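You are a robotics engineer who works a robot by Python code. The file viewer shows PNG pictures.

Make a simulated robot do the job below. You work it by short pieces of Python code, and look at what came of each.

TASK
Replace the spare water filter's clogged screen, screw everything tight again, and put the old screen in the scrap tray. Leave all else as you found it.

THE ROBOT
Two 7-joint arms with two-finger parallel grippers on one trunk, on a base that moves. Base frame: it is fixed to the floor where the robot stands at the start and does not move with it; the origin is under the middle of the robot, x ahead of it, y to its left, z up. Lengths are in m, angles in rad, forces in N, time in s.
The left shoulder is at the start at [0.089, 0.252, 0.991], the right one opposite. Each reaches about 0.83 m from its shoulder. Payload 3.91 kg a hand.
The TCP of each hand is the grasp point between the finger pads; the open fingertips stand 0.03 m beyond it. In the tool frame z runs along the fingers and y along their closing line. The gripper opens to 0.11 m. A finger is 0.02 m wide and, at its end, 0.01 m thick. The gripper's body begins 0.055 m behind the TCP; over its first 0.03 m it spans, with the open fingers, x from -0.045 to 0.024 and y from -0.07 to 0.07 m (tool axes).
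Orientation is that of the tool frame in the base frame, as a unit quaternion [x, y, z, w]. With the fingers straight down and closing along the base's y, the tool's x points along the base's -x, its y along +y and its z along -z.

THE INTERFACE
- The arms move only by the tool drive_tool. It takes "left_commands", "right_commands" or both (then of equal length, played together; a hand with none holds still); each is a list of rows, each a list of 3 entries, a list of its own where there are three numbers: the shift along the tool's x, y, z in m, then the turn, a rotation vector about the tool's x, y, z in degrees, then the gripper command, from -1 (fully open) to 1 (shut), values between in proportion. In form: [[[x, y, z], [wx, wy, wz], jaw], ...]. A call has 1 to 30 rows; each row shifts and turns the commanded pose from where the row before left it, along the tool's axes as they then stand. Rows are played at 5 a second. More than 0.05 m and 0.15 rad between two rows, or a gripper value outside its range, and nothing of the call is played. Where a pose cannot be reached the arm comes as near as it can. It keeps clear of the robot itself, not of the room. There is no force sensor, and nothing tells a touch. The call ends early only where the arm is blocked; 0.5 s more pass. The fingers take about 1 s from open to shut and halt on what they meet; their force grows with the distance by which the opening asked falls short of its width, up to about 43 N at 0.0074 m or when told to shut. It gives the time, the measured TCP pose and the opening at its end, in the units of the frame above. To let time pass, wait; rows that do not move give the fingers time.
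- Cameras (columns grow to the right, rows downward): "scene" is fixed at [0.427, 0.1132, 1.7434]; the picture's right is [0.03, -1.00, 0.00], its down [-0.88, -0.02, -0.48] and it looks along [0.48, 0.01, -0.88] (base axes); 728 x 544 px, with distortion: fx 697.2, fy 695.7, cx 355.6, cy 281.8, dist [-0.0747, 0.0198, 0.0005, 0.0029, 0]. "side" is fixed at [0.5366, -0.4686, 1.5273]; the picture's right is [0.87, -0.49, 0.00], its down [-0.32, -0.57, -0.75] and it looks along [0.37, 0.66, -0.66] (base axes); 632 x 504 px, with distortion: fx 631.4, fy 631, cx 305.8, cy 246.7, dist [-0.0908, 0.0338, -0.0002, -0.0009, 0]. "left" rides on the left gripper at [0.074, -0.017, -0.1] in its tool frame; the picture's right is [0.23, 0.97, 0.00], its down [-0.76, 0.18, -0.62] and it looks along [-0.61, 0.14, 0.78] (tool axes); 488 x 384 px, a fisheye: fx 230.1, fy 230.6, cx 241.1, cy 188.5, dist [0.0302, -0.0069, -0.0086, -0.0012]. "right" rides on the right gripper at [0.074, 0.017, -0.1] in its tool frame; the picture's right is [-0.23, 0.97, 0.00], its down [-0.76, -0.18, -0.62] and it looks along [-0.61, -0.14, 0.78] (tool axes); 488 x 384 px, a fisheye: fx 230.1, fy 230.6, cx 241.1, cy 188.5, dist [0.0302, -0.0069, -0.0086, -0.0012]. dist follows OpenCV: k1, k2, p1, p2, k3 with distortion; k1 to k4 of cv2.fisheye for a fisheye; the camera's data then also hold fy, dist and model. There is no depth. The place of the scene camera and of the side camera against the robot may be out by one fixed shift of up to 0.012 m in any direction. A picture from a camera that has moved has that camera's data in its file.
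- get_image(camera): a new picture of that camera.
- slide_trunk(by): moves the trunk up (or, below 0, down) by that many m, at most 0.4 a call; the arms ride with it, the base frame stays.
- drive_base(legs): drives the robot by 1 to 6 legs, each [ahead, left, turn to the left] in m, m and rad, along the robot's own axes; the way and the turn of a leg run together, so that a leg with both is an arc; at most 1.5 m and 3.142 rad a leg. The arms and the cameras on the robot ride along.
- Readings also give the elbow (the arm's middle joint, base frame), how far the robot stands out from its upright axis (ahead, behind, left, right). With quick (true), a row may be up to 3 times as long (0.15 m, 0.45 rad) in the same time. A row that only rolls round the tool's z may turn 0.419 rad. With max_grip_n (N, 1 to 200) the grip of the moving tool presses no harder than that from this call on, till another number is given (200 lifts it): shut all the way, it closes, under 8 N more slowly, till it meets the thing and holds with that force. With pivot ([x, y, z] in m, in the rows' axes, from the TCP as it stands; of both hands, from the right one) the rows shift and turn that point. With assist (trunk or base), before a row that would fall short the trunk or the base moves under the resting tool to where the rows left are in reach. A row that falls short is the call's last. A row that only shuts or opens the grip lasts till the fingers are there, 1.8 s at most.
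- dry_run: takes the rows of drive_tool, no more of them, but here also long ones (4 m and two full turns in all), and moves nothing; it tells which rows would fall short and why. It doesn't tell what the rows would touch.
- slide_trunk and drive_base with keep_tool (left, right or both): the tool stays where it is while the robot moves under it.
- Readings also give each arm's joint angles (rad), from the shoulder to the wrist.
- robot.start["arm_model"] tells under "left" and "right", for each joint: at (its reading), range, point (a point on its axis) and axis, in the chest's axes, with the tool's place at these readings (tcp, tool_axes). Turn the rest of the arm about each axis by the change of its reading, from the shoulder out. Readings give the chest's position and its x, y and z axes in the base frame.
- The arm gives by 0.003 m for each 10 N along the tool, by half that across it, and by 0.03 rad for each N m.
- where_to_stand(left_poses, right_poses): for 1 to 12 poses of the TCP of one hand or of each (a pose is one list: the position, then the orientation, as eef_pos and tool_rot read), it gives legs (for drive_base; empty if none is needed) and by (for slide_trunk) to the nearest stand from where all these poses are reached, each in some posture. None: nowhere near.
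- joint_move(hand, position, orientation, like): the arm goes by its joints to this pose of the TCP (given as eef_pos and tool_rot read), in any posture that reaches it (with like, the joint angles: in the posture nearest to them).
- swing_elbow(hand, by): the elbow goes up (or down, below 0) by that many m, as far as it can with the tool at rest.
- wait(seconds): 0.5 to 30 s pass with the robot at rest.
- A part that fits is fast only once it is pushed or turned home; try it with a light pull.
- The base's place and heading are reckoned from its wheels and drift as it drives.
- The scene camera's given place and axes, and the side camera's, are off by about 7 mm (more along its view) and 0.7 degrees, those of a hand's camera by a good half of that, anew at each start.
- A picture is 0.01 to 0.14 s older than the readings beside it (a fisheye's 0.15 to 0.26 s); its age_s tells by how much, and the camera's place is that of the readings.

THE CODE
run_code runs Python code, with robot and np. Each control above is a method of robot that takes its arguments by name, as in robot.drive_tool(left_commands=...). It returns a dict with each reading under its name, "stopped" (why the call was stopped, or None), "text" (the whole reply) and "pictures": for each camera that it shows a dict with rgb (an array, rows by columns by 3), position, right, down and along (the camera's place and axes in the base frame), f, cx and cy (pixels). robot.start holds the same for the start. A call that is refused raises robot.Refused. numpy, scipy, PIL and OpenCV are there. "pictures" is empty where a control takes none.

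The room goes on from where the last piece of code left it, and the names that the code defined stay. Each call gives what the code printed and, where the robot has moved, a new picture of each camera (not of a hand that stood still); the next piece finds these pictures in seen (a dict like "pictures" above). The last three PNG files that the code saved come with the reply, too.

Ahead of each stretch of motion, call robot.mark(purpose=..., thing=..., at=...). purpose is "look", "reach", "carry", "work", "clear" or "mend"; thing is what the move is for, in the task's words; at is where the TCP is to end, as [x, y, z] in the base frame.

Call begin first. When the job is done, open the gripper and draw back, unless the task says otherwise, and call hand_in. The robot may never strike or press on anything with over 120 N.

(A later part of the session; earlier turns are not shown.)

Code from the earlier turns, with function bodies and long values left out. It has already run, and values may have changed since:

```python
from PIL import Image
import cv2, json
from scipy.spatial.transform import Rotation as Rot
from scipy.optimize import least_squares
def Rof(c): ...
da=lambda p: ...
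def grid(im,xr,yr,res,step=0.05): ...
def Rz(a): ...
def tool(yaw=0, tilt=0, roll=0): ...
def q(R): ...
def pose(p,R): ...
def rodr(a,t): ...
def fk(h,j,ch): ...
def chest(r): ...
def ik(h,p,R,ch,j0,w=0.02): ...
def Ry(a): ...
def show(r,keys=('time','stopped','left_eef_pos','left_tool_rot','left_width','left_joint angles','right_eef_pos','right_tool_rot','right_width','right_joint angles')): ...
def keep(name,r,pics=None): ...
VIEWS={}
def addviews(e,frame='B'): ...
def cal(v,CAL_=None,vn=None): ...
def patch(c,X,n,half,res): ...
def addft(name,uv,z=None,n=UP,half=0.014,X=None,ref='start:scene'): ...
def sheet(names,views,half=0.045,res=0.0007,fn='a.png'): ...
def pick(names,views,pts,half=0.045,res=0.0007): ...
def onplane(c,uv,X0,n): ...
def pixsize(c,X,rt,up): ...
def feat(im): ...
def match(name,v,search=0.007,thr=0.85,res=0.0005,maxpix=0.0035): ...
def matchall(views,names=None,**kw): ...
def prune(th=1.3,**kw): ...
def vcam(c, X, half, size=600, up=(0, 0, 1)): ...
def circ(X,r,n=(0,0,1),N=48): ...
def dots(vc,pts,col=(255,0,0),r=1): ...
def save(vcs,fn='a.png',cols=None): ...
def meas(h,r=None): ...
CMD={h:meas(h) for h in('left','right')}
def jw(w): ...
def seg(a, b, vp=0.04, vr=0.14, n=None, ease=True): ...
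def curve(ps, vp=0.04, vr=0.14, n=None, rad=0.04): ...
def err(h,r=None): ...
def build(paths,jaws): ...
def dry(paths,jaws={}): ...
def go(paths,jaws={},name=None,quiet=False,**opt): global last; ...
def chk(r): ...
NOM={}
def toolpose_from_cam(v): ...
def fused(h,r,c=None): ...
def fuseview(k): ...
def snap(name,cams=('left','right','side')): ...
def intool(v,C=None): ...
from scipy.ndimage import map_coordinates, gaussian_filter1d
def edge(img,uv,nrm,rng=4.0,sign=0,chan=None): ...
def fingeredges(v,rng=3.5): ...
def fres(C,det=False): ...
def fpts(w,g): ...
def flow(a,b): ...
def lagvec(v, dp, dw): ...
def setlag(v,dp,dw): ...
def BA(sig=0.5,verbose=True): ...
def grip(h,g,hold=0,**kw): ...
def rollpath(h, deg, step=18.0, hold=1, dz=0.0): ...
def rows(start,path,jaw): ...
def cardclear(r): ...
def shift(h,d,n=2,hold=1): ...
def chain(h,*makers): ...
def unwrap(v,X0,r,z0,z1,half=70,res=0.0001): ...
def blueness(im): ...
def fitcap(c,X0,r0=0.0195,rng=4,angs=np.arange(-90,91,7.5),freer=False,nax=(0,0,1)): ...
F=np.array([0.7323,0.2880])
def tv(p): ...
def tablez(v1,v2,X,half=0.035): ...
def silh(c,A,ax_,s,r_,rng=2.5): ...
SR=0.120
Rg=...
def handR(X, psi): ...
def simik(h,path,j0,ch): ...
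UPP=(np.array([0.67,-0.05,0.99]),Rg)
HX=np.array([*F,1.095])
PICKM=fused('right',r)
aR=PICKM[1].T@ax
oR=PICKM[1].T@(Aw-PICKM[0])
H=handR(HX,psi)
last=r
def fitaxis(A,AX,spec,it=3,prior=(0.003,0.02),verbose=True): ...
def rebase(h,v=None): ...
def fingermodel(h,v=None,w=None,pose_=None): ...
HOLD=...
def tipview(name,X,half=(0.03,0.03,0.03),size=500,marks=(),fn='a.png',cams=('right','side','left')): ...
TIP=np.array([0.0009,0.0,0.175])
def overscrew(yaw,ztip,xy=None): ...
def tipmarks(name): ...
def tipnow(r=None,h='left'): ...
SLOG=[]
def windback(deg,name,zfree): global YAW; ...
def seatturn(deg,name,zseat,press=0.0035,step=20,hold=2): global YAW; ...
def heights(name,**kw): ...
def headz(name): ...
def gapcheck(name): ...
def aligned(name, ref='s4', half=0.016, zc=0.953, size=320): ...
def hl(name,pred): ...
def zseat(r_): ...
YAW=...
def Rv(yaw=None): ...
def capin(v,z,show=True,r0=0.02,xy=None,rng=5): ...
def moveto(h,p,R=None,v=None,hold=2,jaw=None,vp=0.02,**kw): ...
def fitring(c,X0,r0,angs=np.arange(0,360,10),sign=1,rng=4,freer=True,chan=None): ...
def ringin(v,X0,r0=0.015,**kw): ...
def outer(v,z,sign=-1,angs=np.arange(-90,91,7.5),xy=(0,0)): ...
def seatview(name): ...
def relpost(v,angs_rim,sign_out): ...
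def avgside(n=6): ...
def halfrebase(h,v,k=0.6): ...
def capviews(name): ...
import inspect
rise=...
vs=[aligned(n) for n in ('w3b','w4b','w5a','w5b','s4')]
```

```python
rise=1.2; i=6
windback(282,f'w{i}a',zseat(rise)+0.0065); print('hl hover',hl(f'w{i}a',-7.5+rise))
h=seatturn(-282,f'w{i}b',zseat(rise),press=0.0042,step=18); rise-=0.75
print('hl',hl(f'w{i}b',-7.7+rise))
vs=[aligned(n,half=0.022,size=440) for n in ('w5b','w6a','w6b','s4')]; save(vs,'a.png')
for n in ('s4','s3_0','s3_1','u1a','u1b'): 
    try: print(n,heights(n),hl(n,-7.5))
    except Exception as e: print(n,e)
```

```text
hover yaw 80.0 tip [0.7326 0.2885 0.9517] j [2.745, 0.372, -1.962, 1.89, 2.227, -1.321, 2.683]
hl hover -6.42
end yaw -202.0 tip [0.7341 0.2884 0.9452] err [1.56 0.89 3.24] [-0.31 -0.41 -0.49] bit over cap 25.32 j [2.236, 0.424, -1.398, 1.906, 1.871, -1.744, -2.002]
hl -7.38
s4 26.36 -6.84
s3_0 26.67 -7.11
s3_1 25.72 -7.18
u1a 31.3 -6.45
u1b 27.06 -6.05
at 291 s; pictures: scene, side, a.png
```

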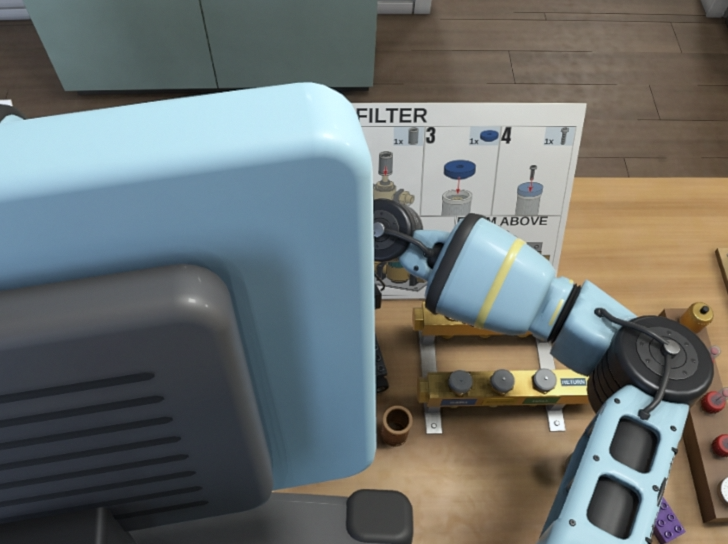

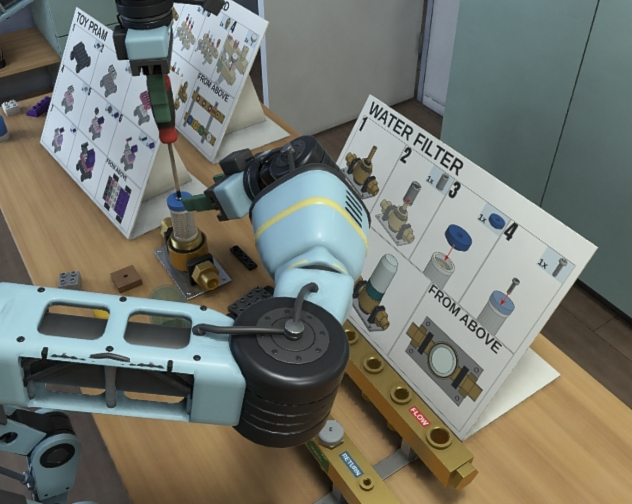

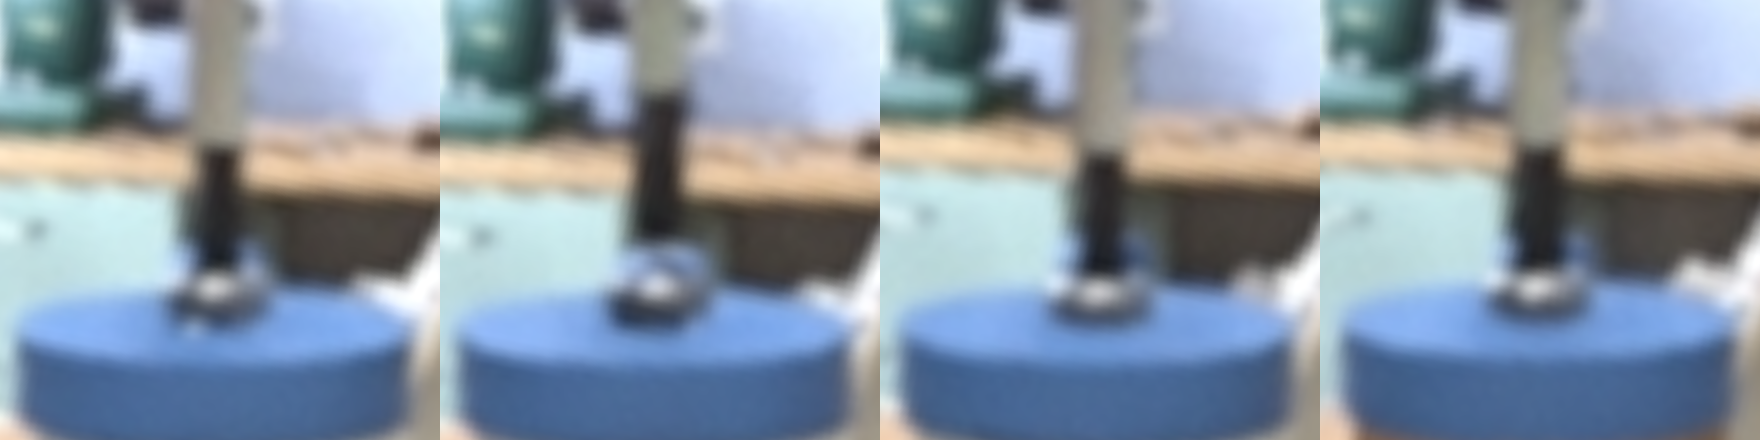

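```python
def lag(name):
    p,R=VIEWS[name+':left']['tool']; return np.degrees(Rot.from_matrix(R@CMD['left'][1].T).as_rotvec()).round(2)
print('lag w6b',lag('w6b'))
rise=0.4; i=7
windback(282,f'w{i}a',zseat(rise)+0.0065); print('hl hover',hl(f'w{i}a',-7.5+rise),'lag',lag('w7a'))
h=seatturn(-87,f'w{i}b',zseat(rise),press=0.0045,step=12)
print('hl',hl(f'w{i}b',-7.7),'lag',lag('w7b'),'w',last['left_width'])
vs=[aligned(n,half=0.022,size=440) for n in ('w6b','w7a','w7b','s3_1')]; save(vs,'a.png')
```

```text
lag w6b [-0.27 -0.43 -0.49]
hover yaw 80.0 tip [0.7329 0.2882 0.9503] j [2.69, 0.384, -1.908, 1.89, 2.183, -1.358, 2.716]
hl hover -7.14 lag [-0.07  0.1  -0.56]
end yaw -7.0 tip [0.7309 0.2884 0.9453] err [1.14 0.2  3.63] [-0.24 -0.1  -0.57] bit over cap 25.09 j [2.473, 0.428, -1.684, 1.902, 2.018, -1.517, 1.312]
hl -7.83 lag [-0.23 -0.15 -0.47] w 0.0287
at 299 s; pictures: scene, left, side, a.png
```

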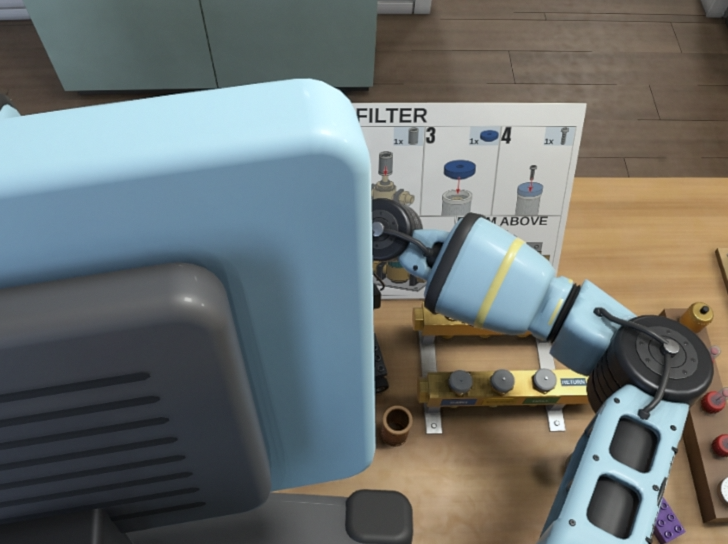

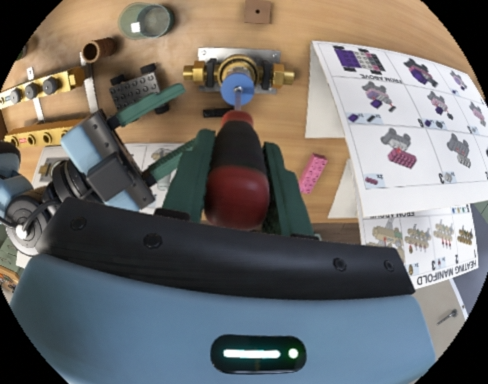

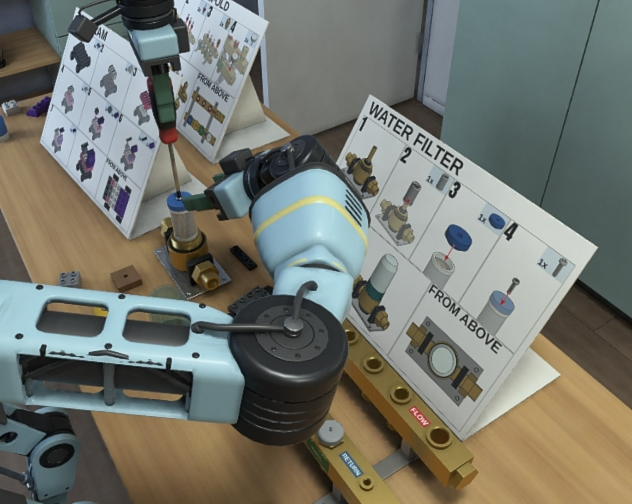

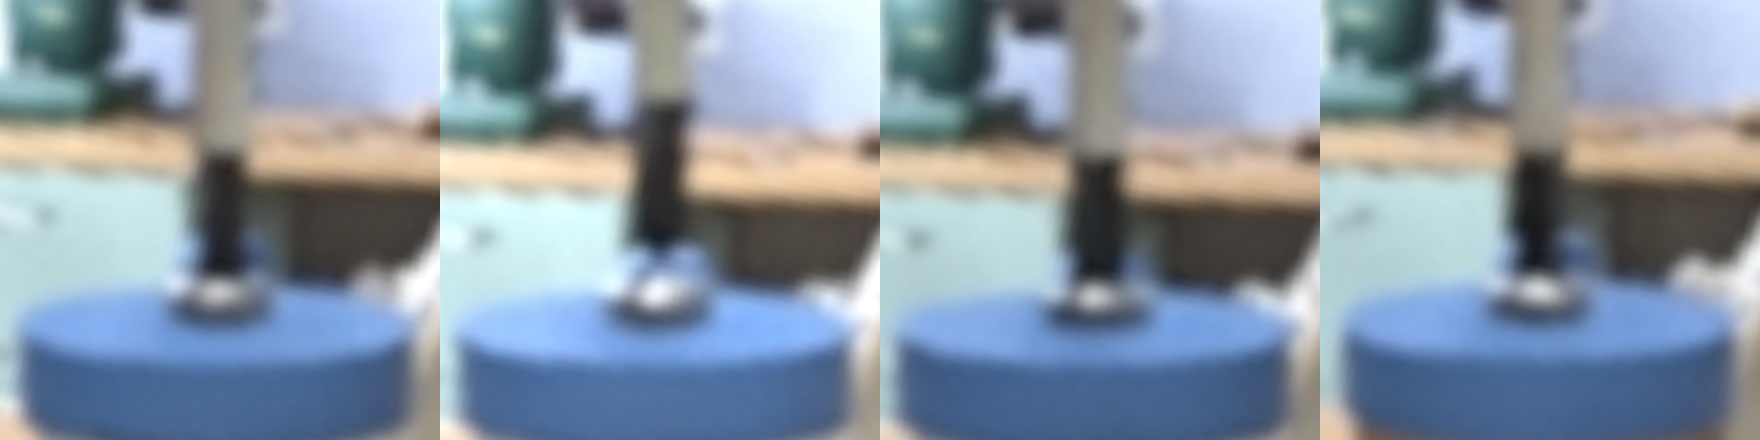

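```python
def turnon(deg,name,step=10,dz=0.0,hold=2):
    global YAW
    r=go({'left':rollpath('left',deg,step,hold=hold,dz=dz)},quiet=True); YAW+=deg; snap(name)
    print(name,'yaw',YAW,'tip',tipnow().round(4),'lag',lag(name),'err',err('left')[0].round(1),'h',heights(name),'hl',hl(name,-7.8),'w',r['left_width'],r['stopped'])
turnon(-90,'w7c',dz=-0.0003)
vs=[aligned(n,half=0.022,size=440) for n in ('w6b','w7b','w7c','s3_1')]; save(vs,'a.png')
```

```text
w7c yaw -97.0 tip [0.7323 0.2892 0.9449] lag [-0.12 -0.14 -0.16] err [1.4 0.3 3.6] h 25.17 hl -7.79 w 0.0287 None
at 302 s; pictures: scene, left, side, a.png
```

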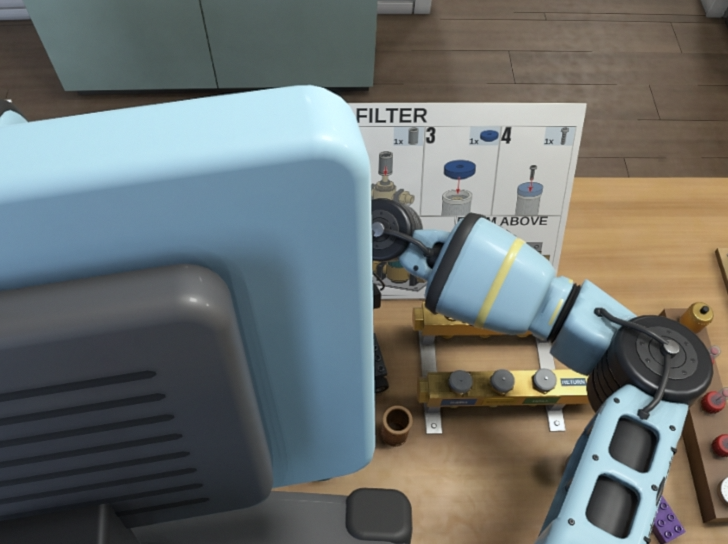

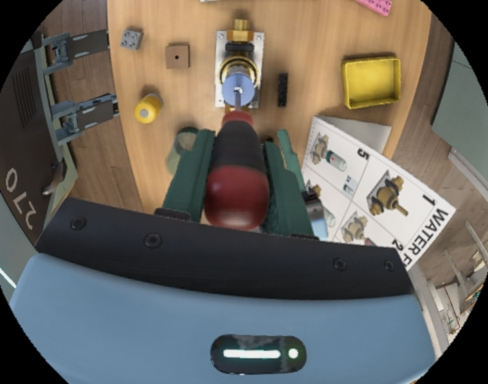

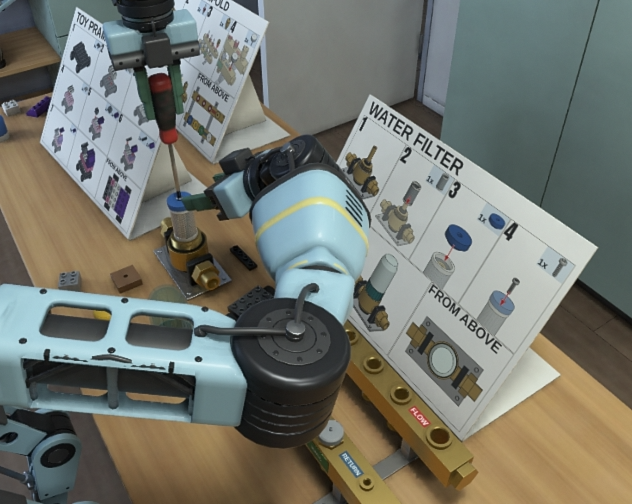

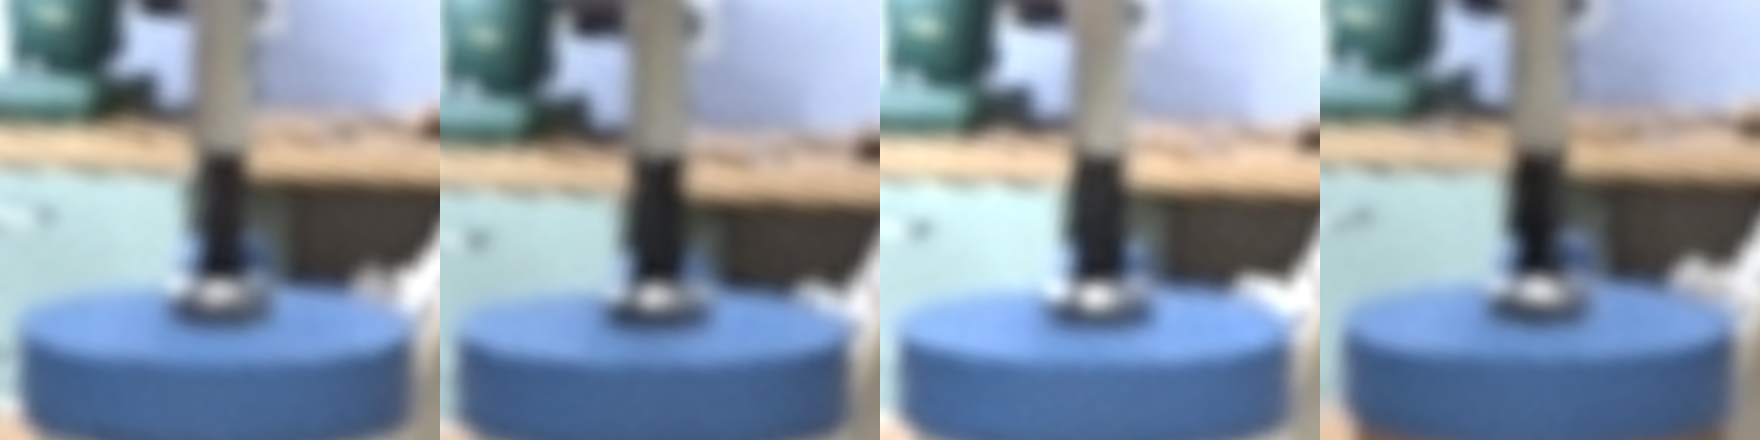

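```python
def fine(name,ref='w7c'):
    a=cal(ref+':right'); b=dict(a,rgb=VIEWS[name+':right']['c']['rgb'])
    va,vb=[vcam(c,[*F,0.951],0.025,500)['rgb'].astype(np.float32) for c in (a,b)]
    def reg(fa,fb,box,init=(0,0)):
        x0,x1,y0,y1=box; A=fa[y0:y1,x0:x1]; Y,X=np.mgrid[y0:y1,x0:x1].astype(np.float32)
        def res(s):
            B=np.stack([map_coordinates(fb[...,k],[Y+s[1],X+s[0]],order=1) for k in range(fb.shape[2])],-1); o=[]
            for k in range(fb.shape[2]):
                M=np.stack([B[...,k].ravel(),np.ones(B[...,k].size)],1); o.append(M@np.linalg.lstsq(M,A[...,k].ravel(),rcond=None)[0]-A[...,k].ravel())
            return np.concatenate(o)
        return least_squares(res,np.array(init,float)+0.3,diff_step=None,x_scale=1,jac='3-point').x
    g=lambda v:cv2.GaussianBlur(v,(0,0),3)
    fa,fb=g(va),g(vb)
    cap=reg(fa,fb,(90,410,372,490)); head=reg(fa,fb,(205,295,322,362),cap); 
    bit=reg(fa,fb,(232,268,175,230),cap+[0,head[1]-cap[1]])
    return cap.round(1),'head up',round(-(head[1]-cap[1])*0.1,2),'bit up',round(-(bit[1]-cap[1])*0.1,2)
from scipy.ndimage import map_coordinates
v=vcam(cal('w7c:right'),[*F,0.951],0.025,500)
im=v['rgb'].copy()
for b in ((90,410,372,490),(205,295,322,362),(232,268,175,230)): cv2.rectangle(im,(b[0],b[2]),(b[1],b[3]),(255,0,0),1)
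Image.fromarray(im).save('a.png')
for n in ('w4b','w5b','w6b','w7b','w7c'): print(n,fine(n))
```

```text
w4b (array([ 4.6, -4.4]), 'head up', np.float64(-0.13), 'bit up', np.float64(-0.83))
w5b (array([ 2.6, -0. ]), 'head up', np.float64(0.64), 'bit up', np.float64(-0.47))
w6b (array([ 0.6, 10. ]), 'head up', np.float64(0.02), 'bit up', np.float64(0.49))
w7b (array([ 3.5, -8.2]), 'head up', np.float64(0.04), 'bit up', np.float64(-0.61))
w7c (array([ 0., -0.]), 'head up', np.float64(-0.0), 'bit up', np.float64(-0.0))
at 302 s; pictures: a.png
```

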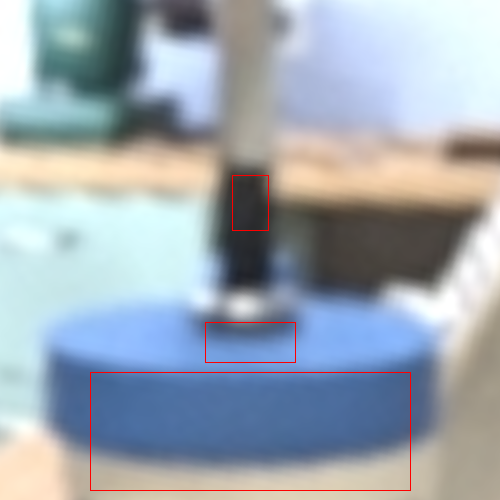

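```python
src=inspect.getsource(fine).replace('(205,295,322,362)','(205,295,292,345)').replace('(232,268,175,230)','(232,268,140,195)').replace('(90,410,372,490)','(30,460,355,490)')
exec(src)
for n in ('w1','w2b','w3b','w4b','w5b','w6b','w7b','w7c'): print(n,fine(n))
for k in range(3):
    snap('tmp'); print(fine('tmp'),lag('tmp'))
# raw roll readings
for n in ('w1','w2b','w3b','w4b','w5b','w6b','w7a','w7b','w7c'):
    rr=VIEWS[n+':left']['r']; p,R=meas('left',rr); _,R3,_,_=fk('left',rr['left_joint angles'],chest(rr)); R2=Rof(VIEWS[n+':left']['c'])@NOM['left'][1].T
    print(n,[round(float(np.degrees(np.arctan2(-X[1,0],-X[0,0]))),2) for X in (R,R3,R2)])
```

```text
w1 (array([ 2.5, -9.8]), 'head up', np.float64(-2.36), 'bit up', np.float64(-3.88))
w2b (array([-5.1, -5.9]), 'head up', np.float64(-2.59), 'bit up', np.float64(-3.29))
w3b (array([-0.3,  4. ]), 'head up', np.float64(-2.3), 'bit up', np.float64(-3.73))
w4b (array([ 2. , -4.2]), 'head up', np.float64(1.7), 'bit up', np.float64(1.94))
w5b (array([3.1, 0. ]), 'head up', np.float64(0.94), 'bit up', np.float64(1.08))
w6b (array([-3.2, 10. ]), 'head up', np.float64(0.13), 'bit up', np.float64(0.05))
w7b (array([ 0.8, -7.7]), 'head up', np.float64(0.08), 'bit up', np.float64(0.06))
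w7c (array([0., 0.]), 'head up', np.float64(0.0), 'bit up', np.float64(-0.0))
(array([-0.,  0.]), 'head up', np.float64(0.01), 'bit up', np.float64(0.02)) [-0.12 -0.14 -0.16]
(array([0., 0.]), 'head up', np.float64(0.01), 'bit up', np.float64(0.01)) [-0.12 -0.14 -0.16]
(array([ 0., -0.]), 'head up', np.float64(-0.0), 'bit up', np.float64(0.02)) [-0.12 -0.14 -0.16]
w1 [157.4, 157.46, 157.46]
w2b [157.99, 157.82, 157.92]
w3b [157.74, 157.59, 157.67]
w4b [157.63, 157.55, 157.6]
w5b [157.52, 157.39, 157.47]
w6b [157.52, 157.49, 157.51]
w7a [79.45, 79.42, 79.44]
w7b [-7.57, -7.41, -7.47]
w7c [-97.22, -97.11, -97.16]
at 302 s; pictures: none, as the robot has not moved
```

```python
turnon(-40,'w7d',step=8,hold=3); print(fine('w7d'))
vs=[aligned(n,half=0.016,size=440) for n in ('w7b','w7c','w7d')]+[vcam(cal(n+':left'),[*F,0.955],0.02,440) for n in ('w7b','w7c','w7d')]; save(vs,'a.png',cols=3)
```

```text
w7d yaw -137.0 tip [0.7328 0.2887 0.9449] lag [-0.03 -0.28 -0.12] err [1.1 0.  3.6] h 25.09 hl -7.84 w 0.0287 None
(array([ 1.7, -1.9]), 'head up', np.float64(0.03), 'bit up', np.float64(0.04))
at 304 s; pictures: scene, left, side, a.png
```

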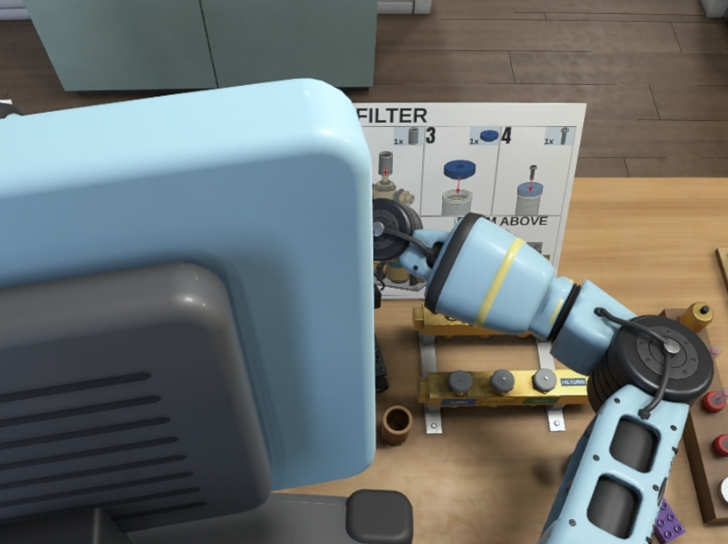

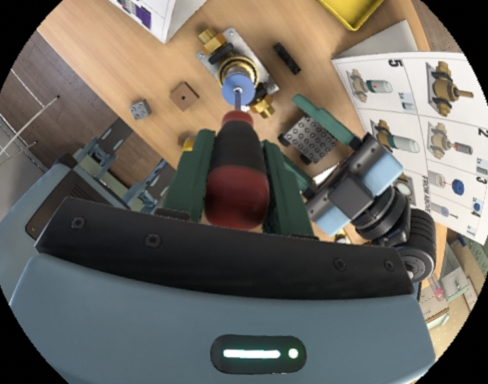

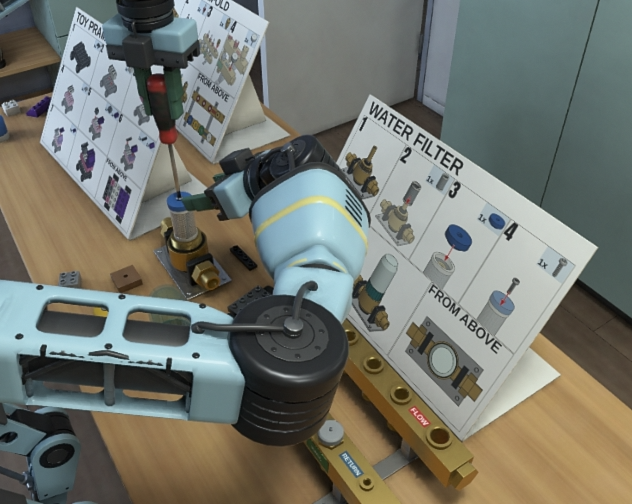

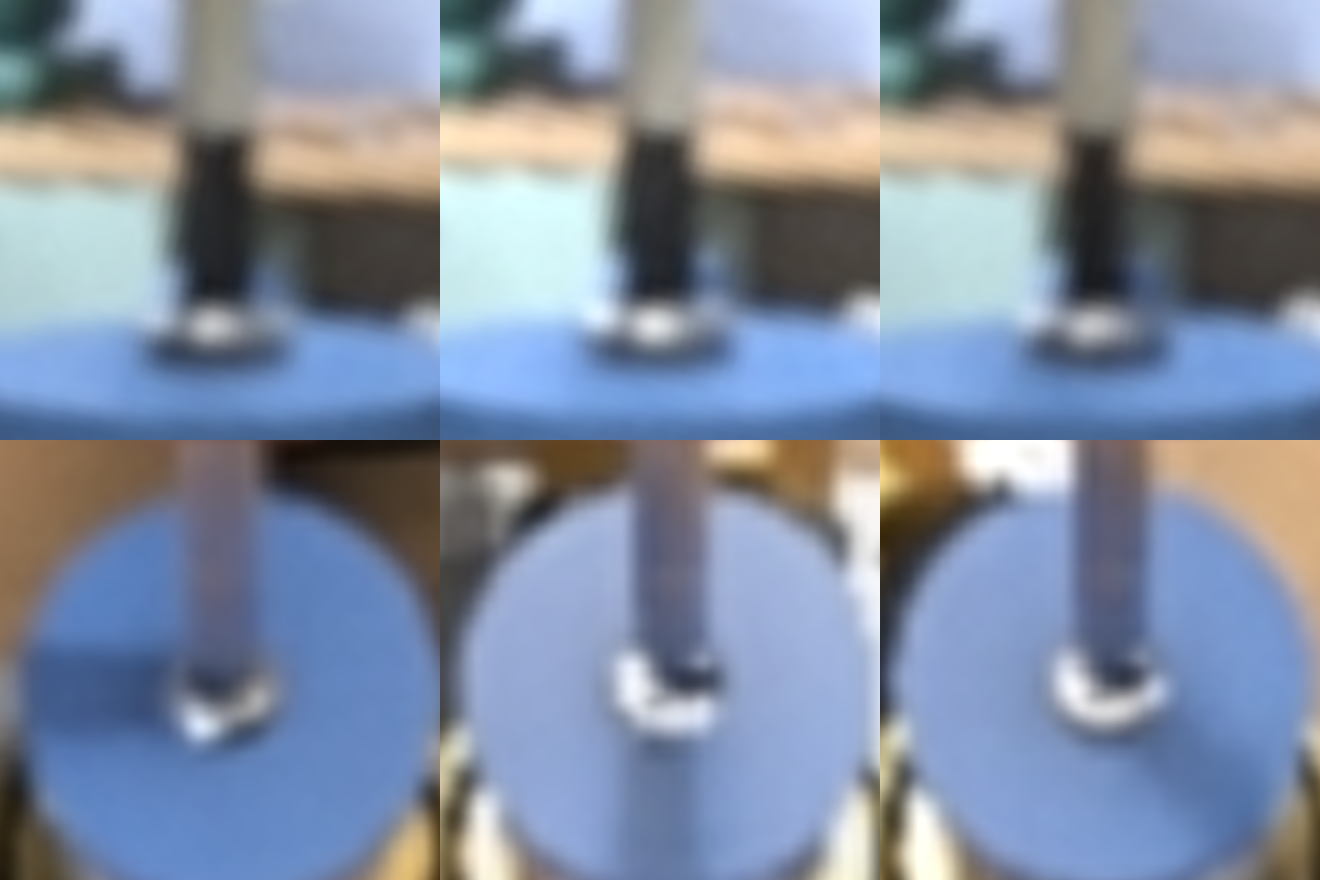

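```python
def yawof(n):
    R=VIEWS[n+':left']['tool'][1]; return round(float(np.degrees(np.arctan2(-R[1,0],-R[0,0]))),2)
def fine2(name,ref,init):
    a=cal(ref+':right'); b=dict(a,rgb=VIEWS[name+':right']['c']['rgb'])
    va,vb=[vcam(c,[*F,0.951],0.025,500)['rgb'] for c in (a,b)]
    def edge1(prof,lo,hi,sg):
        m=sg*gaussian_filter1d(prof,4,order=1)[lo:hi]; i=m.argmax(); l=h=i
        while l>0 and m[l-1]>0.5*m[i]: l-=1
        while h<len(m)-1 and m[h+1]>0.5*m[i]: h+=1
        w=m[l:h+1]-0.5*m[i]; return lo+np.arange(l,h+1)@w/w.sum()
    g=vb.astype(float).mean(2); bl=blueness(vb)
    ycap=edge1(bl[:,200:300].mean(1),420,495,-1)
    ytop=edge1(g[:,130:370].mean(1),355,400,-1)
    y0=int(168-init*10+(ycap-462)); row=gaussian_filter1d(g[y0+20:y0+60].mean(0),10); x0=215+row[215:285].argmin()
    yb=edge1(g[:,x0-8:x0+9].mean(1),y0-25,y0+25,-1)
    return round(ycap,1),round((ycap-yb)*0.1,2),round((ytop-yb)*0.1,2)
for n,i in (('s3_0',1),('s3_1',0),('s4',0.5),('u1b',1.3),('u2b',1.5),('u3b',2.7),('u4b',3.5),('u5b',4.3),('u6b',4.8),('u7b',4.8),('w1',4),('w2b',3.3),('w3b',2.5),('w4b',1.8),('w5b',1),('w6b',0),('w7b',0),('w7c',0),('w7d',0)):
    print(n,yawof(n),fine2(n,'w7c',i),'tipz',round(VIEWS[n+':left']['tool'][0][2]-TIP[2],4),'t',VIEWS[n+':left']['r']['time'])
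```

```text
s3_0 149.9 (np.float64(473.3), np.float64(31.11), np.float64(21.26)) tipz 0.946 t 103.0
s3_1 -140.12 (np.float64(473.8), np.float64(30.18), np.float64(20.28)) tipz 0.9447 t 105.1
s4 80.12 (np.float64(473.1), np.float64(30.78), np.float64(20.87)) tipz 0.9457 t 108.5
u1b 79.78 (np.float64(469.0), np.float64(31.53), np.float64(21.63)) tipz 0.9458 t 117.8
u2b 80.04 (np.float64(470.7), np.float64(32.13), np.float64(22.29)) tipz 0.9469 t 127.3
u3b 79.75 (np.float64(470.8), np.float64(33.1), np.float64(23.15)) tipz 0.9483 t 136.8
u4b 79.81 (np.float64(470.7), np.float64(33.8), np.float64(23.89)) tipz 0.9475 t 146.1
u5b 79.58 (np.float64(470.8), np.float64(34.7), np.float64(24.76)) tipz 0.9494 t 155.4
u6b 79.68 (np.float64(469.7), np.float64(35.07), np.float64(25.13)) tipz 0.9499 t 165.2
u7b 79.53 (np.float64(470.9), np.float64(35.05), np.float64(25.15)) tipz 0.9503 t 175.0
w1 157.46 (np.float64(451.2), np.float64(33.47), np.float64(24.53)) tipz 0.9489 t 242.3
w2b 157.92 (np.float64(454.7), np.float64(32.51), np.float64(23.54)) tipz 0.9487 t 252.0
w3b 157.67 (np.float64(465.4), np.float64(32.01), np.float64(22.96)) tipz 0.9474 t 261.8
w4b 157.6 (np.float64(457.7), np.float64(31.31), np.float64(22.25)) tipz 0.9471 t 271.4
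w5b 157.47 (np.float64(461.8), np.float64(30.52), np.float64(21.45)) tipz 0.9465 t 280.9
w6b 157.51 (np.float64(473.4), np.float64(29.76), np.float64(20.76)) tipz 0.9453 t 290.8
w7b -7.47 (np.float64(453.2), np.float64(29.45), np.float64(20.44)) tipz 0.945 t 298.7
w7c -97.16 (np.float64(461.7), np.float64(29.55), np.float64(20.48)) tipz 0.9452 t 301.7
w7d -137.12 (np.float64(459.5), np.float64(29.43), np.float64(20.37)) tipz 0.9448 t 303.8
at 304 s; pictures: none, as the robot has not moved
```

```python
turnon(-55,'w7e',step=8,hold=3); print(fine('w7e'),fine2('w7e','w7c',0))
vs=[aligned(n,half=0.016,size=440) for n in ('w7c','w7d','w7e')]+[vcam(cal(n+':left'),VIEWS[n+':left']['tool'][0],0.05,440,up=-VIEWS[n+':left']['tool'][1][:,0]) for n in ('w7c','w7d','w7e')]; save(vs,'a.png',cols=3)
```

```text
w7e yaw -192.0 tip [0.7335 0.2873 0.9446] lag [-0.15 -0.11  0.33] err [ 2.3 -0.8  3.3] h 25.17 hl -7.78 w 0.0287 None
(array([ 1.1, -0.1]), 'head up', np.float64(0.13), 'bit up', np.float64(0.03)) (np.float64(461.6), np.float64(29.54), np.float64(20.43))
at 306 s; pictures: scene, left, side, a.png
```

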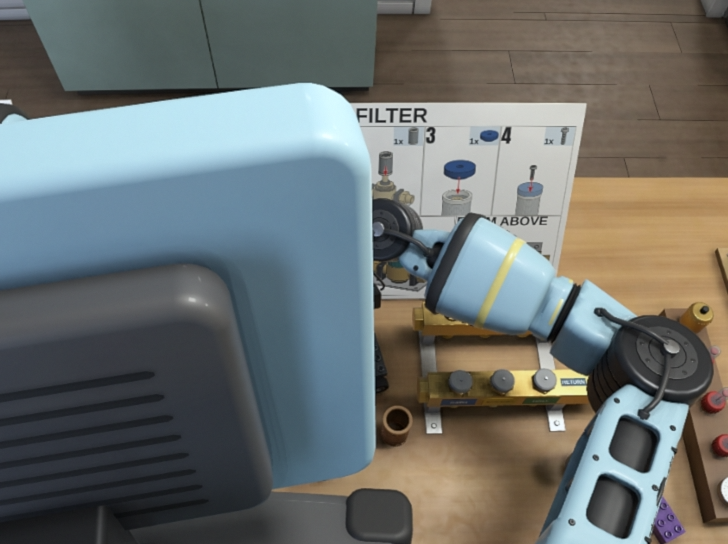

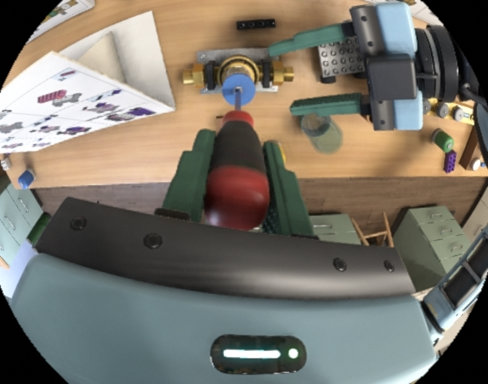

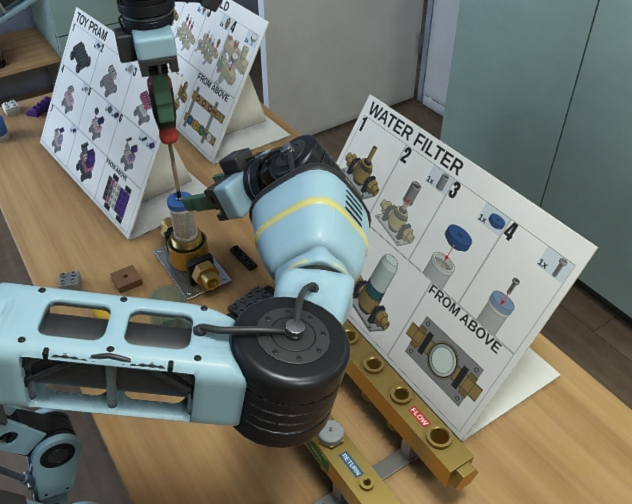

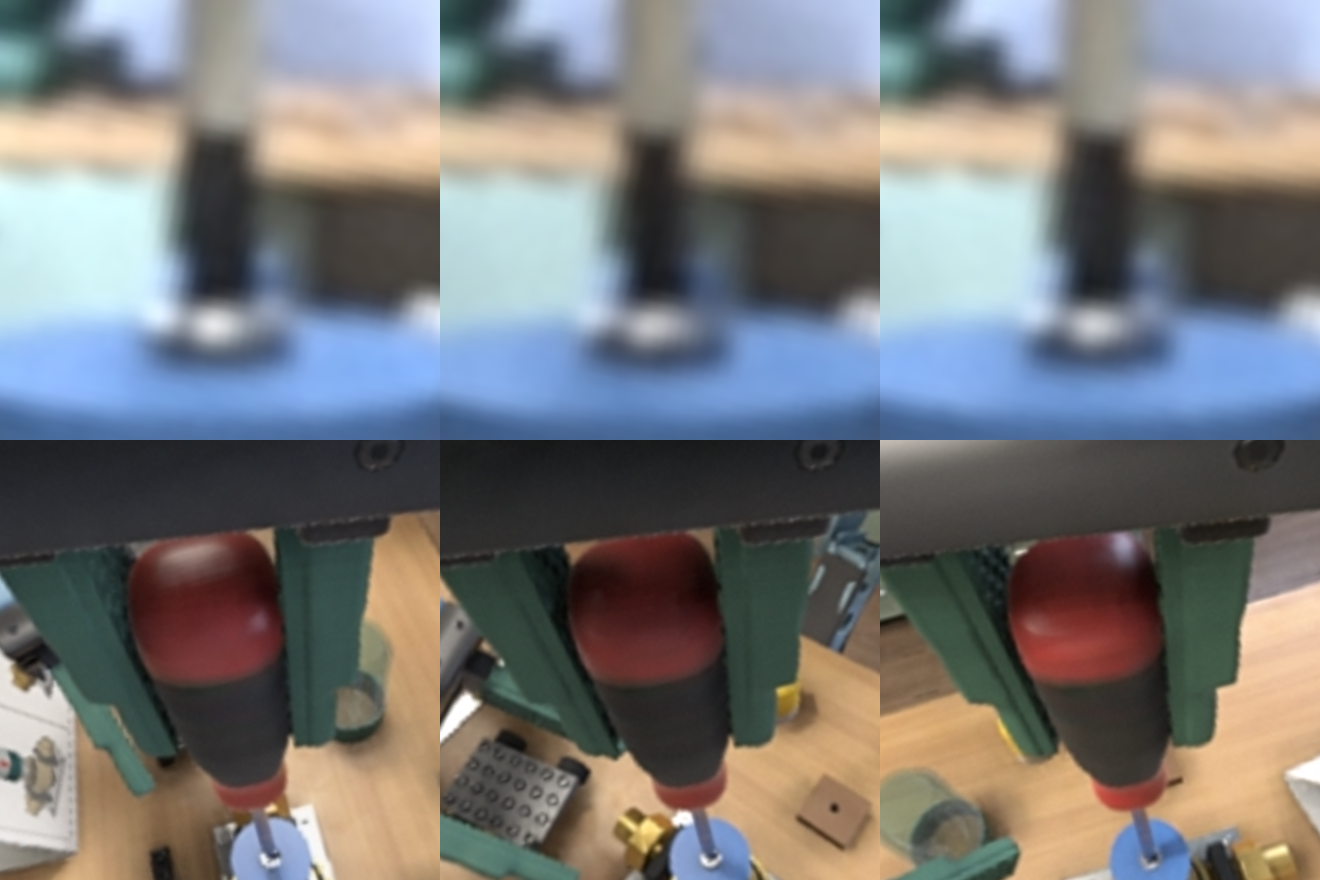

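```python
turnon(-16,'w7f',step=5,hold=3); print(fine('w7f'),fine2('w7f','w7c',0))
def bitw(n):
    a=cal('w7c:right'); b=dict(a,rgb=VIEWS[n+':right']['c']['rgb']); g=vcam(b,[*F,0.951],0.025,500)['rgb'].astype(float).mean(2)
    dy=int(fine2(n,'w7c',0)[0]-461.7); row=g[182+dy:198+dy].mean(0)[190:310]; bg=np.r_[row[:15],row[-15:]].mean(); return round(float(((bg-row)/(bg-row.min())).clip(0,1).sum()*0.1),2)
for n in ('w6b','w7b','w7c','w7d','w7e','w7f'): print(n,yawof(n),round(yawof(n)%90),bitw(n))
vs=[aligned(n,half=0.016,size=440) for n in ('w7c','w7d','w7e','w7f')]; save(vs,'a.png')
```

```text
w7f yaw -208.0 tip [0.733  0.2871 0.9443] lag [-0.19 -0.2   0.78] err [ 2.1 -0.8  3.3] h 25.12 hl -7.75 w 0.0287 None
(array([ 1.2, -0.2]), 'head up', np.float64(0.13), 'bit up', np.float64(0.14)) (np.float64(461.3), np.float64(29.54), np.float64(20.47))
w6b 157.51 68 5.72
w7b -7.47 83 5.05
w7c -97.16 83 5.61
w7d -137.12 43 4.6
w7e 168.33 78 5.43
w7f 152.79 63 4.59
at 308 s; pictures: scene, left, side, a.png
```

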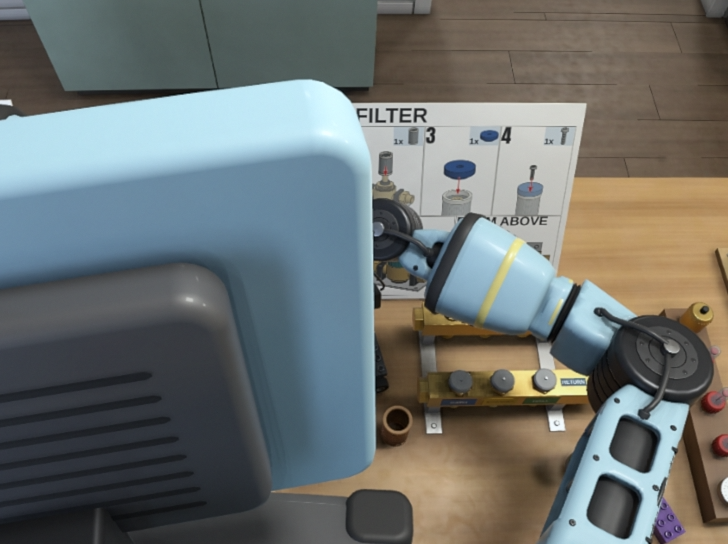

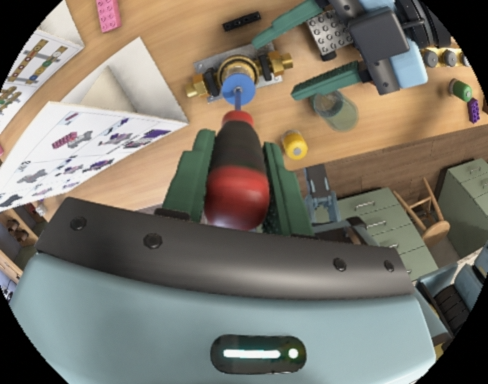

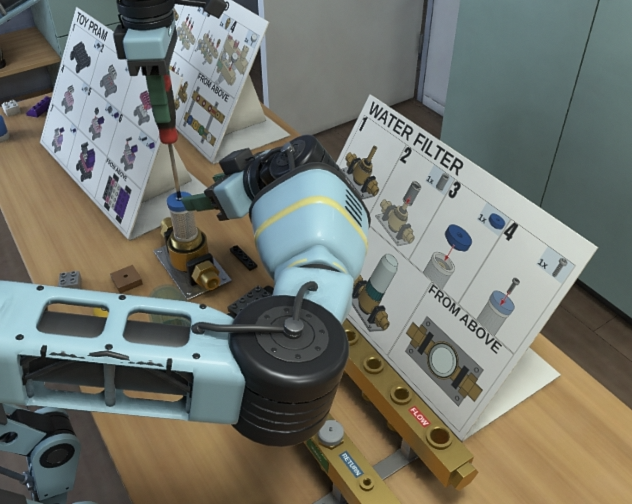

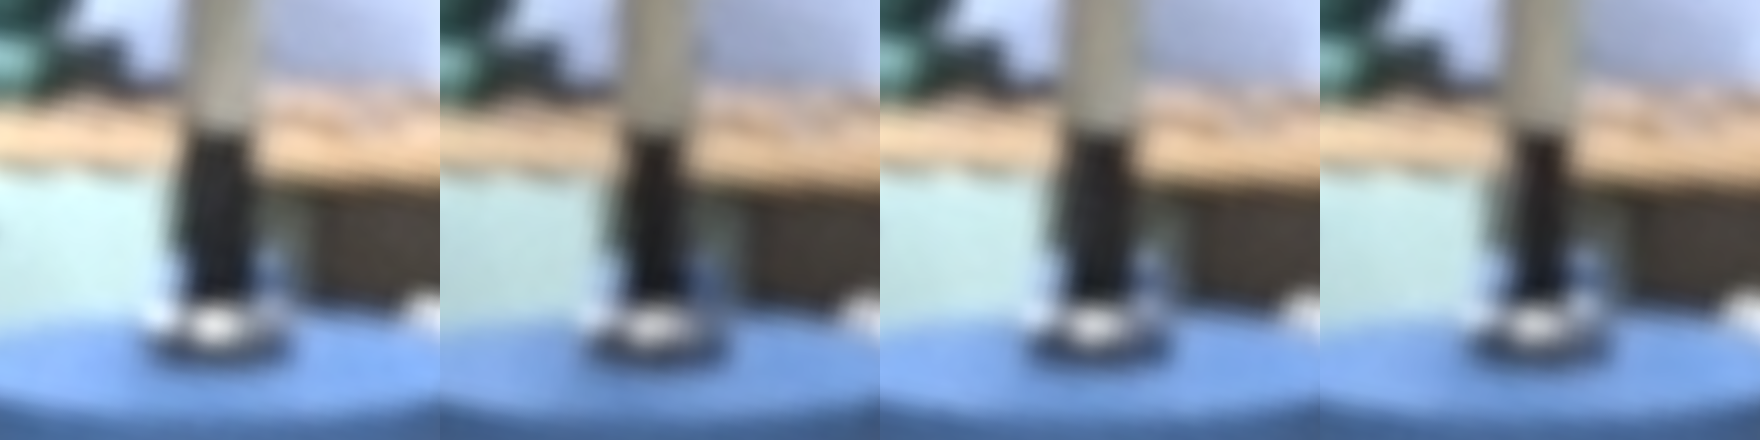

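```python
print(HOLD); print('H',H,'HX',HX,'UPP',UPP,'PICKM',PICKM,'Rg',Rg,'aR',aR,'oR',oR,'SR',SR)
print(last['right_joint angles'],last['right_eef_pos'],last['right_elbow'] if 'right_elbow' in last else last.keys())
print([k for k in VIEWS])
```

```text
{'L': (array([0.7326, 0.2915, 1.1519]), array([[ 0.9656,  0.2601, -0.0022],
       [ 0.2601, -0.9656,  0.0022],
       [-0.0015, -0.0027, -1.    ]])), 'R': (array([0.7391, 0.2706, 1.0991]), array([[ 0.0148, -0.9658, -0.2588],
       [-0.0561, -0.2593,  0.9642],
       [-0.9983,  0.0003, -0.058 ]])), 'jR': [1.857, 0.63, -1.595, 1.892, -0.14, 0.569, 1.548], 'jL': [2.381, 0.426, -1.497, 1.85, 1.991, -1.695, -1.41]}
H (array([0.7381, 0.2707, 1.0983]), array([[ 0.0159, -0.9659, -0.2583],
       [-0.0597, -0.2588,  0.9641],
       [-0.9981,  0.0001, -0.0618]])) HX [0.7323 0.288  1.095 ] UPP (array([ 0.67, -0.05,  0.99]), array([[-0.2811,  0.9584,  0.0502],
       [ 0.9597,  0.2807,  0.0147],
       [ 0.    ,  0.0523, -0.9986]])) PICKM (array([ 0.6407, -0.0548,  0.8351]), array([[-0.2841,  0.9575,  0.0507],
       [ 0.9588,  0.2838,  0.0135],
       [-0.0014,  0.0525, -0.9986]])) Rg [[-0.2811  0.9584  0.0502]
 [ 0.9597  0.2807  0.0147]
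 [ 0.      0.0523 -0.9986]] aR [-0.9981  0.0001 -0.0618] oR [0.0022 0.0011 0.0183] SR 0.12
[1.758, 0.6, -1.501, 1.693, -0.799, 1.0, 1.895] [0.7653, 0.2185, 0.9905] [0.6664, -0.1867, 1.1042]
['start:scene', 'start:right', 'start:left', 'start:side', 'up:right', 'up:left', 'drive:right', 'drive:left', 'r1:right', 'r1:side', 'l1:left', 'l1:side', 'l2:left', 'l2:side', 'l3:left', 'l3:side', 'l4:left', 'l4:side', 'l5:left', 'l6:left', 'l7:left', 'l7:side', 'l8:left', 'l9:left', 'l10_0:left', 'l10_1:left', 'l10_2:left', 'l11:left', 'l12_0:left', 'l12_1:left', 'l12_2:left', 'l13:left', 'l14_0:left', 'l14_1:left', 'l14_2:left', 'l14:side', 'l15:left', 'l16_0:left', 'l16_1:left', 'l17:left', 'l17:right', 'l17:side', 'r2:left', 'r2:right', 'r2:side', 'r3:right', 'r4:right', 'r4:side', 'h1:left', 'h1:right', 'h1:side', 'h2:left', 'h2:right', 'h2:side', 'h3:left', 'h3:side', 'h4:left', 'h4:right', 'h4:side', 'h5:left', 'h5:right', 'h5:side', 's1:left', 's1:right', 's1:side', 's2:left', 's2:right', 's2:side', 's3_0:left', 's3_0:right', 's3_0:side', 's3_1:left', 's3_1:right', 's3_1:side', 's4:left', 's4:right', 's4:side', 'u1a:left', 'u1a:right', 'u1a:side', 'u1b:left', 'u1b:right', 'u1b:side', 'u2a:left', 'u2a:right', 'u2a:side', 'u2b:left', 'u2b:right', 'u2b:side', 'u3a:left', 'u3a:right', 'u3a:side', 'u3b:left', 'u3b:right', 'u3b:side', 'u4a:left', 'u4a:right', 'u4a:side', 'u4b:left', 'u4b:right', 'u4b:side', 'u5a:left', 'u5a:right', 'u5a:side', 'u5b:left', 'u5b:right', 'u5b:side', 'u6a:left', 'u6a:right', 'u6a:side', 'u6b:left', 'u6b:right', 'u6b:side', 'u6c:left', 'u6c:right', 'u6c:side', 'u7a:left', 'u7a:right', 'u7a:side', 'u7b:left', 'u7b:right', 'u7b:side', 'u8:left', 'u8:right', 'u8:side', 'c1:left', 'c1:right', 'c1:side', 'c2:right', 'c2:side', 'c3:right', 'c3:side', 'c4:right',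 'c4:side', 'c5:right', 'c5:side', 'c6:right', 'c6:side', 'c7:right', 'c8:right', 'o1:right', 'o1:side', 'o2:right', 'o2:side', 'o3:right', 'o3:side', 'o4:right', 'o4:side', 'o5:right', 'o5:side', 'o6:right', 'n1:right', 'n1:side', 'n1:scene', 'n2:right', 'n3:right', 'n4:right', 'n4:side', 'n5:right', 'n5:side', 'n6:right', 'n6:side', 'n7:right', 'n7:side', 'n8:right', 'n8:side', 'n9:right', 'n9:side', 'n10:right', 'k1:right', 'k1:side', 'k2:right', 'k3:right', 'k4:right', 'k4:side', 'k5:right', 'k5:side', 'v0:left', 'v0:right', 'v0:side', 'v1:left', 'v1:right', 'v1:side', 'v2:left', 'v2:right', 'v2:side', 'v3:left', 'v3:right', 'v3:side', 'v4:left', 'v4:right', 'v4:side', 'w0:left', 'w0:right', 'w0:side', 'w1:left', 'w1:right', 'w1:side', 'w2a:left', 'w2a:right', 'w2a:side', 'w2b:left', 'w2b:right', 'w2b:side', 'w3a:left', 'w3a:right', 'w3a:side', 'w3b:left', 'w3b:right', 'w3b:side', 'w4a:left', 'w4a:right', 'w4a:side', 'w4b:left', 'w4b:right', 'w4b:side', 'w5a:left', 'w5a:right', 'w5a:side', 'w5b:left', 'w5b:right', 'w5b:side', 'w6a:left', 'w6a:right', 'w6a:side', 'w6b:left', 'w6b:right', 'w6b:side', 'w7a:left', 'w7a:right', 'w7a:side', 'w7b:left', 'w7b:right', 'w7b:side', 'w7c:left', 'w7c:right', 'w7c:side', 'tmp:left', 'tmp:right', 'tmp:side', 'w7d:left', 'w7d:right', 'w7d:side', 'w7e:left', 'w7e:right', 'w7e:side', 'w7f:left', 'w7f:right', 'w7f:side']
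at 308 s; pictures: none, as the robot has not moved
```

```python
TL=(np.array([0.7322,0.2905,1.1515]),tool(-164.6))
robot.mark(purpose='carry',thing='screwdriver',at=TL[0].tolist())
p,R=CMD['left']; a=(p+[0.001,0,0.002],R@Rz(-2)); b=(p+[0.001,0,0.016],R@Rz(-2))
path=[a]+curve([a,b,TL],vp=0.012,vr=0.14,rad=0.006); path+=[path[-1]]*3
r=go({'left':path}); YAW=-164.6
snap('x0'); print(VIEWS['x0:left']['tool'][0],HOLD['L'][0], tipnow())
vs=[vcam(cal(n+':right'),[*F,0.945],0.03,500) for n in ('s2','x0')]+[vcam(cal(n+':left'),[*F,0.945],0.03,500) for n in ('h5','x0')]+[vcam(cal(n+':side'),[*F,0.945],0.03,500) for n in ('s2','x0')]
save([vs[i] for i in (0,2,4,1,3,5)],'a.png',cols=3)
```

```text
t 310.3 left [0.7344, 0.2906, 1.1507] w 0.0287 err mm,deg [ 2.2  0.1 -0.8] [-0.23 -0.03 -0.34] j [2.372, 0.426, -1.475, 1.854, 1.977, -1.705, -1.401]
[0.7339 0.2906 1.1505] [0.7326 0.2915 1.1519] [0.7354 0.29   0.9756]
at 310 s; pictures: scene, left, side, a.png
```

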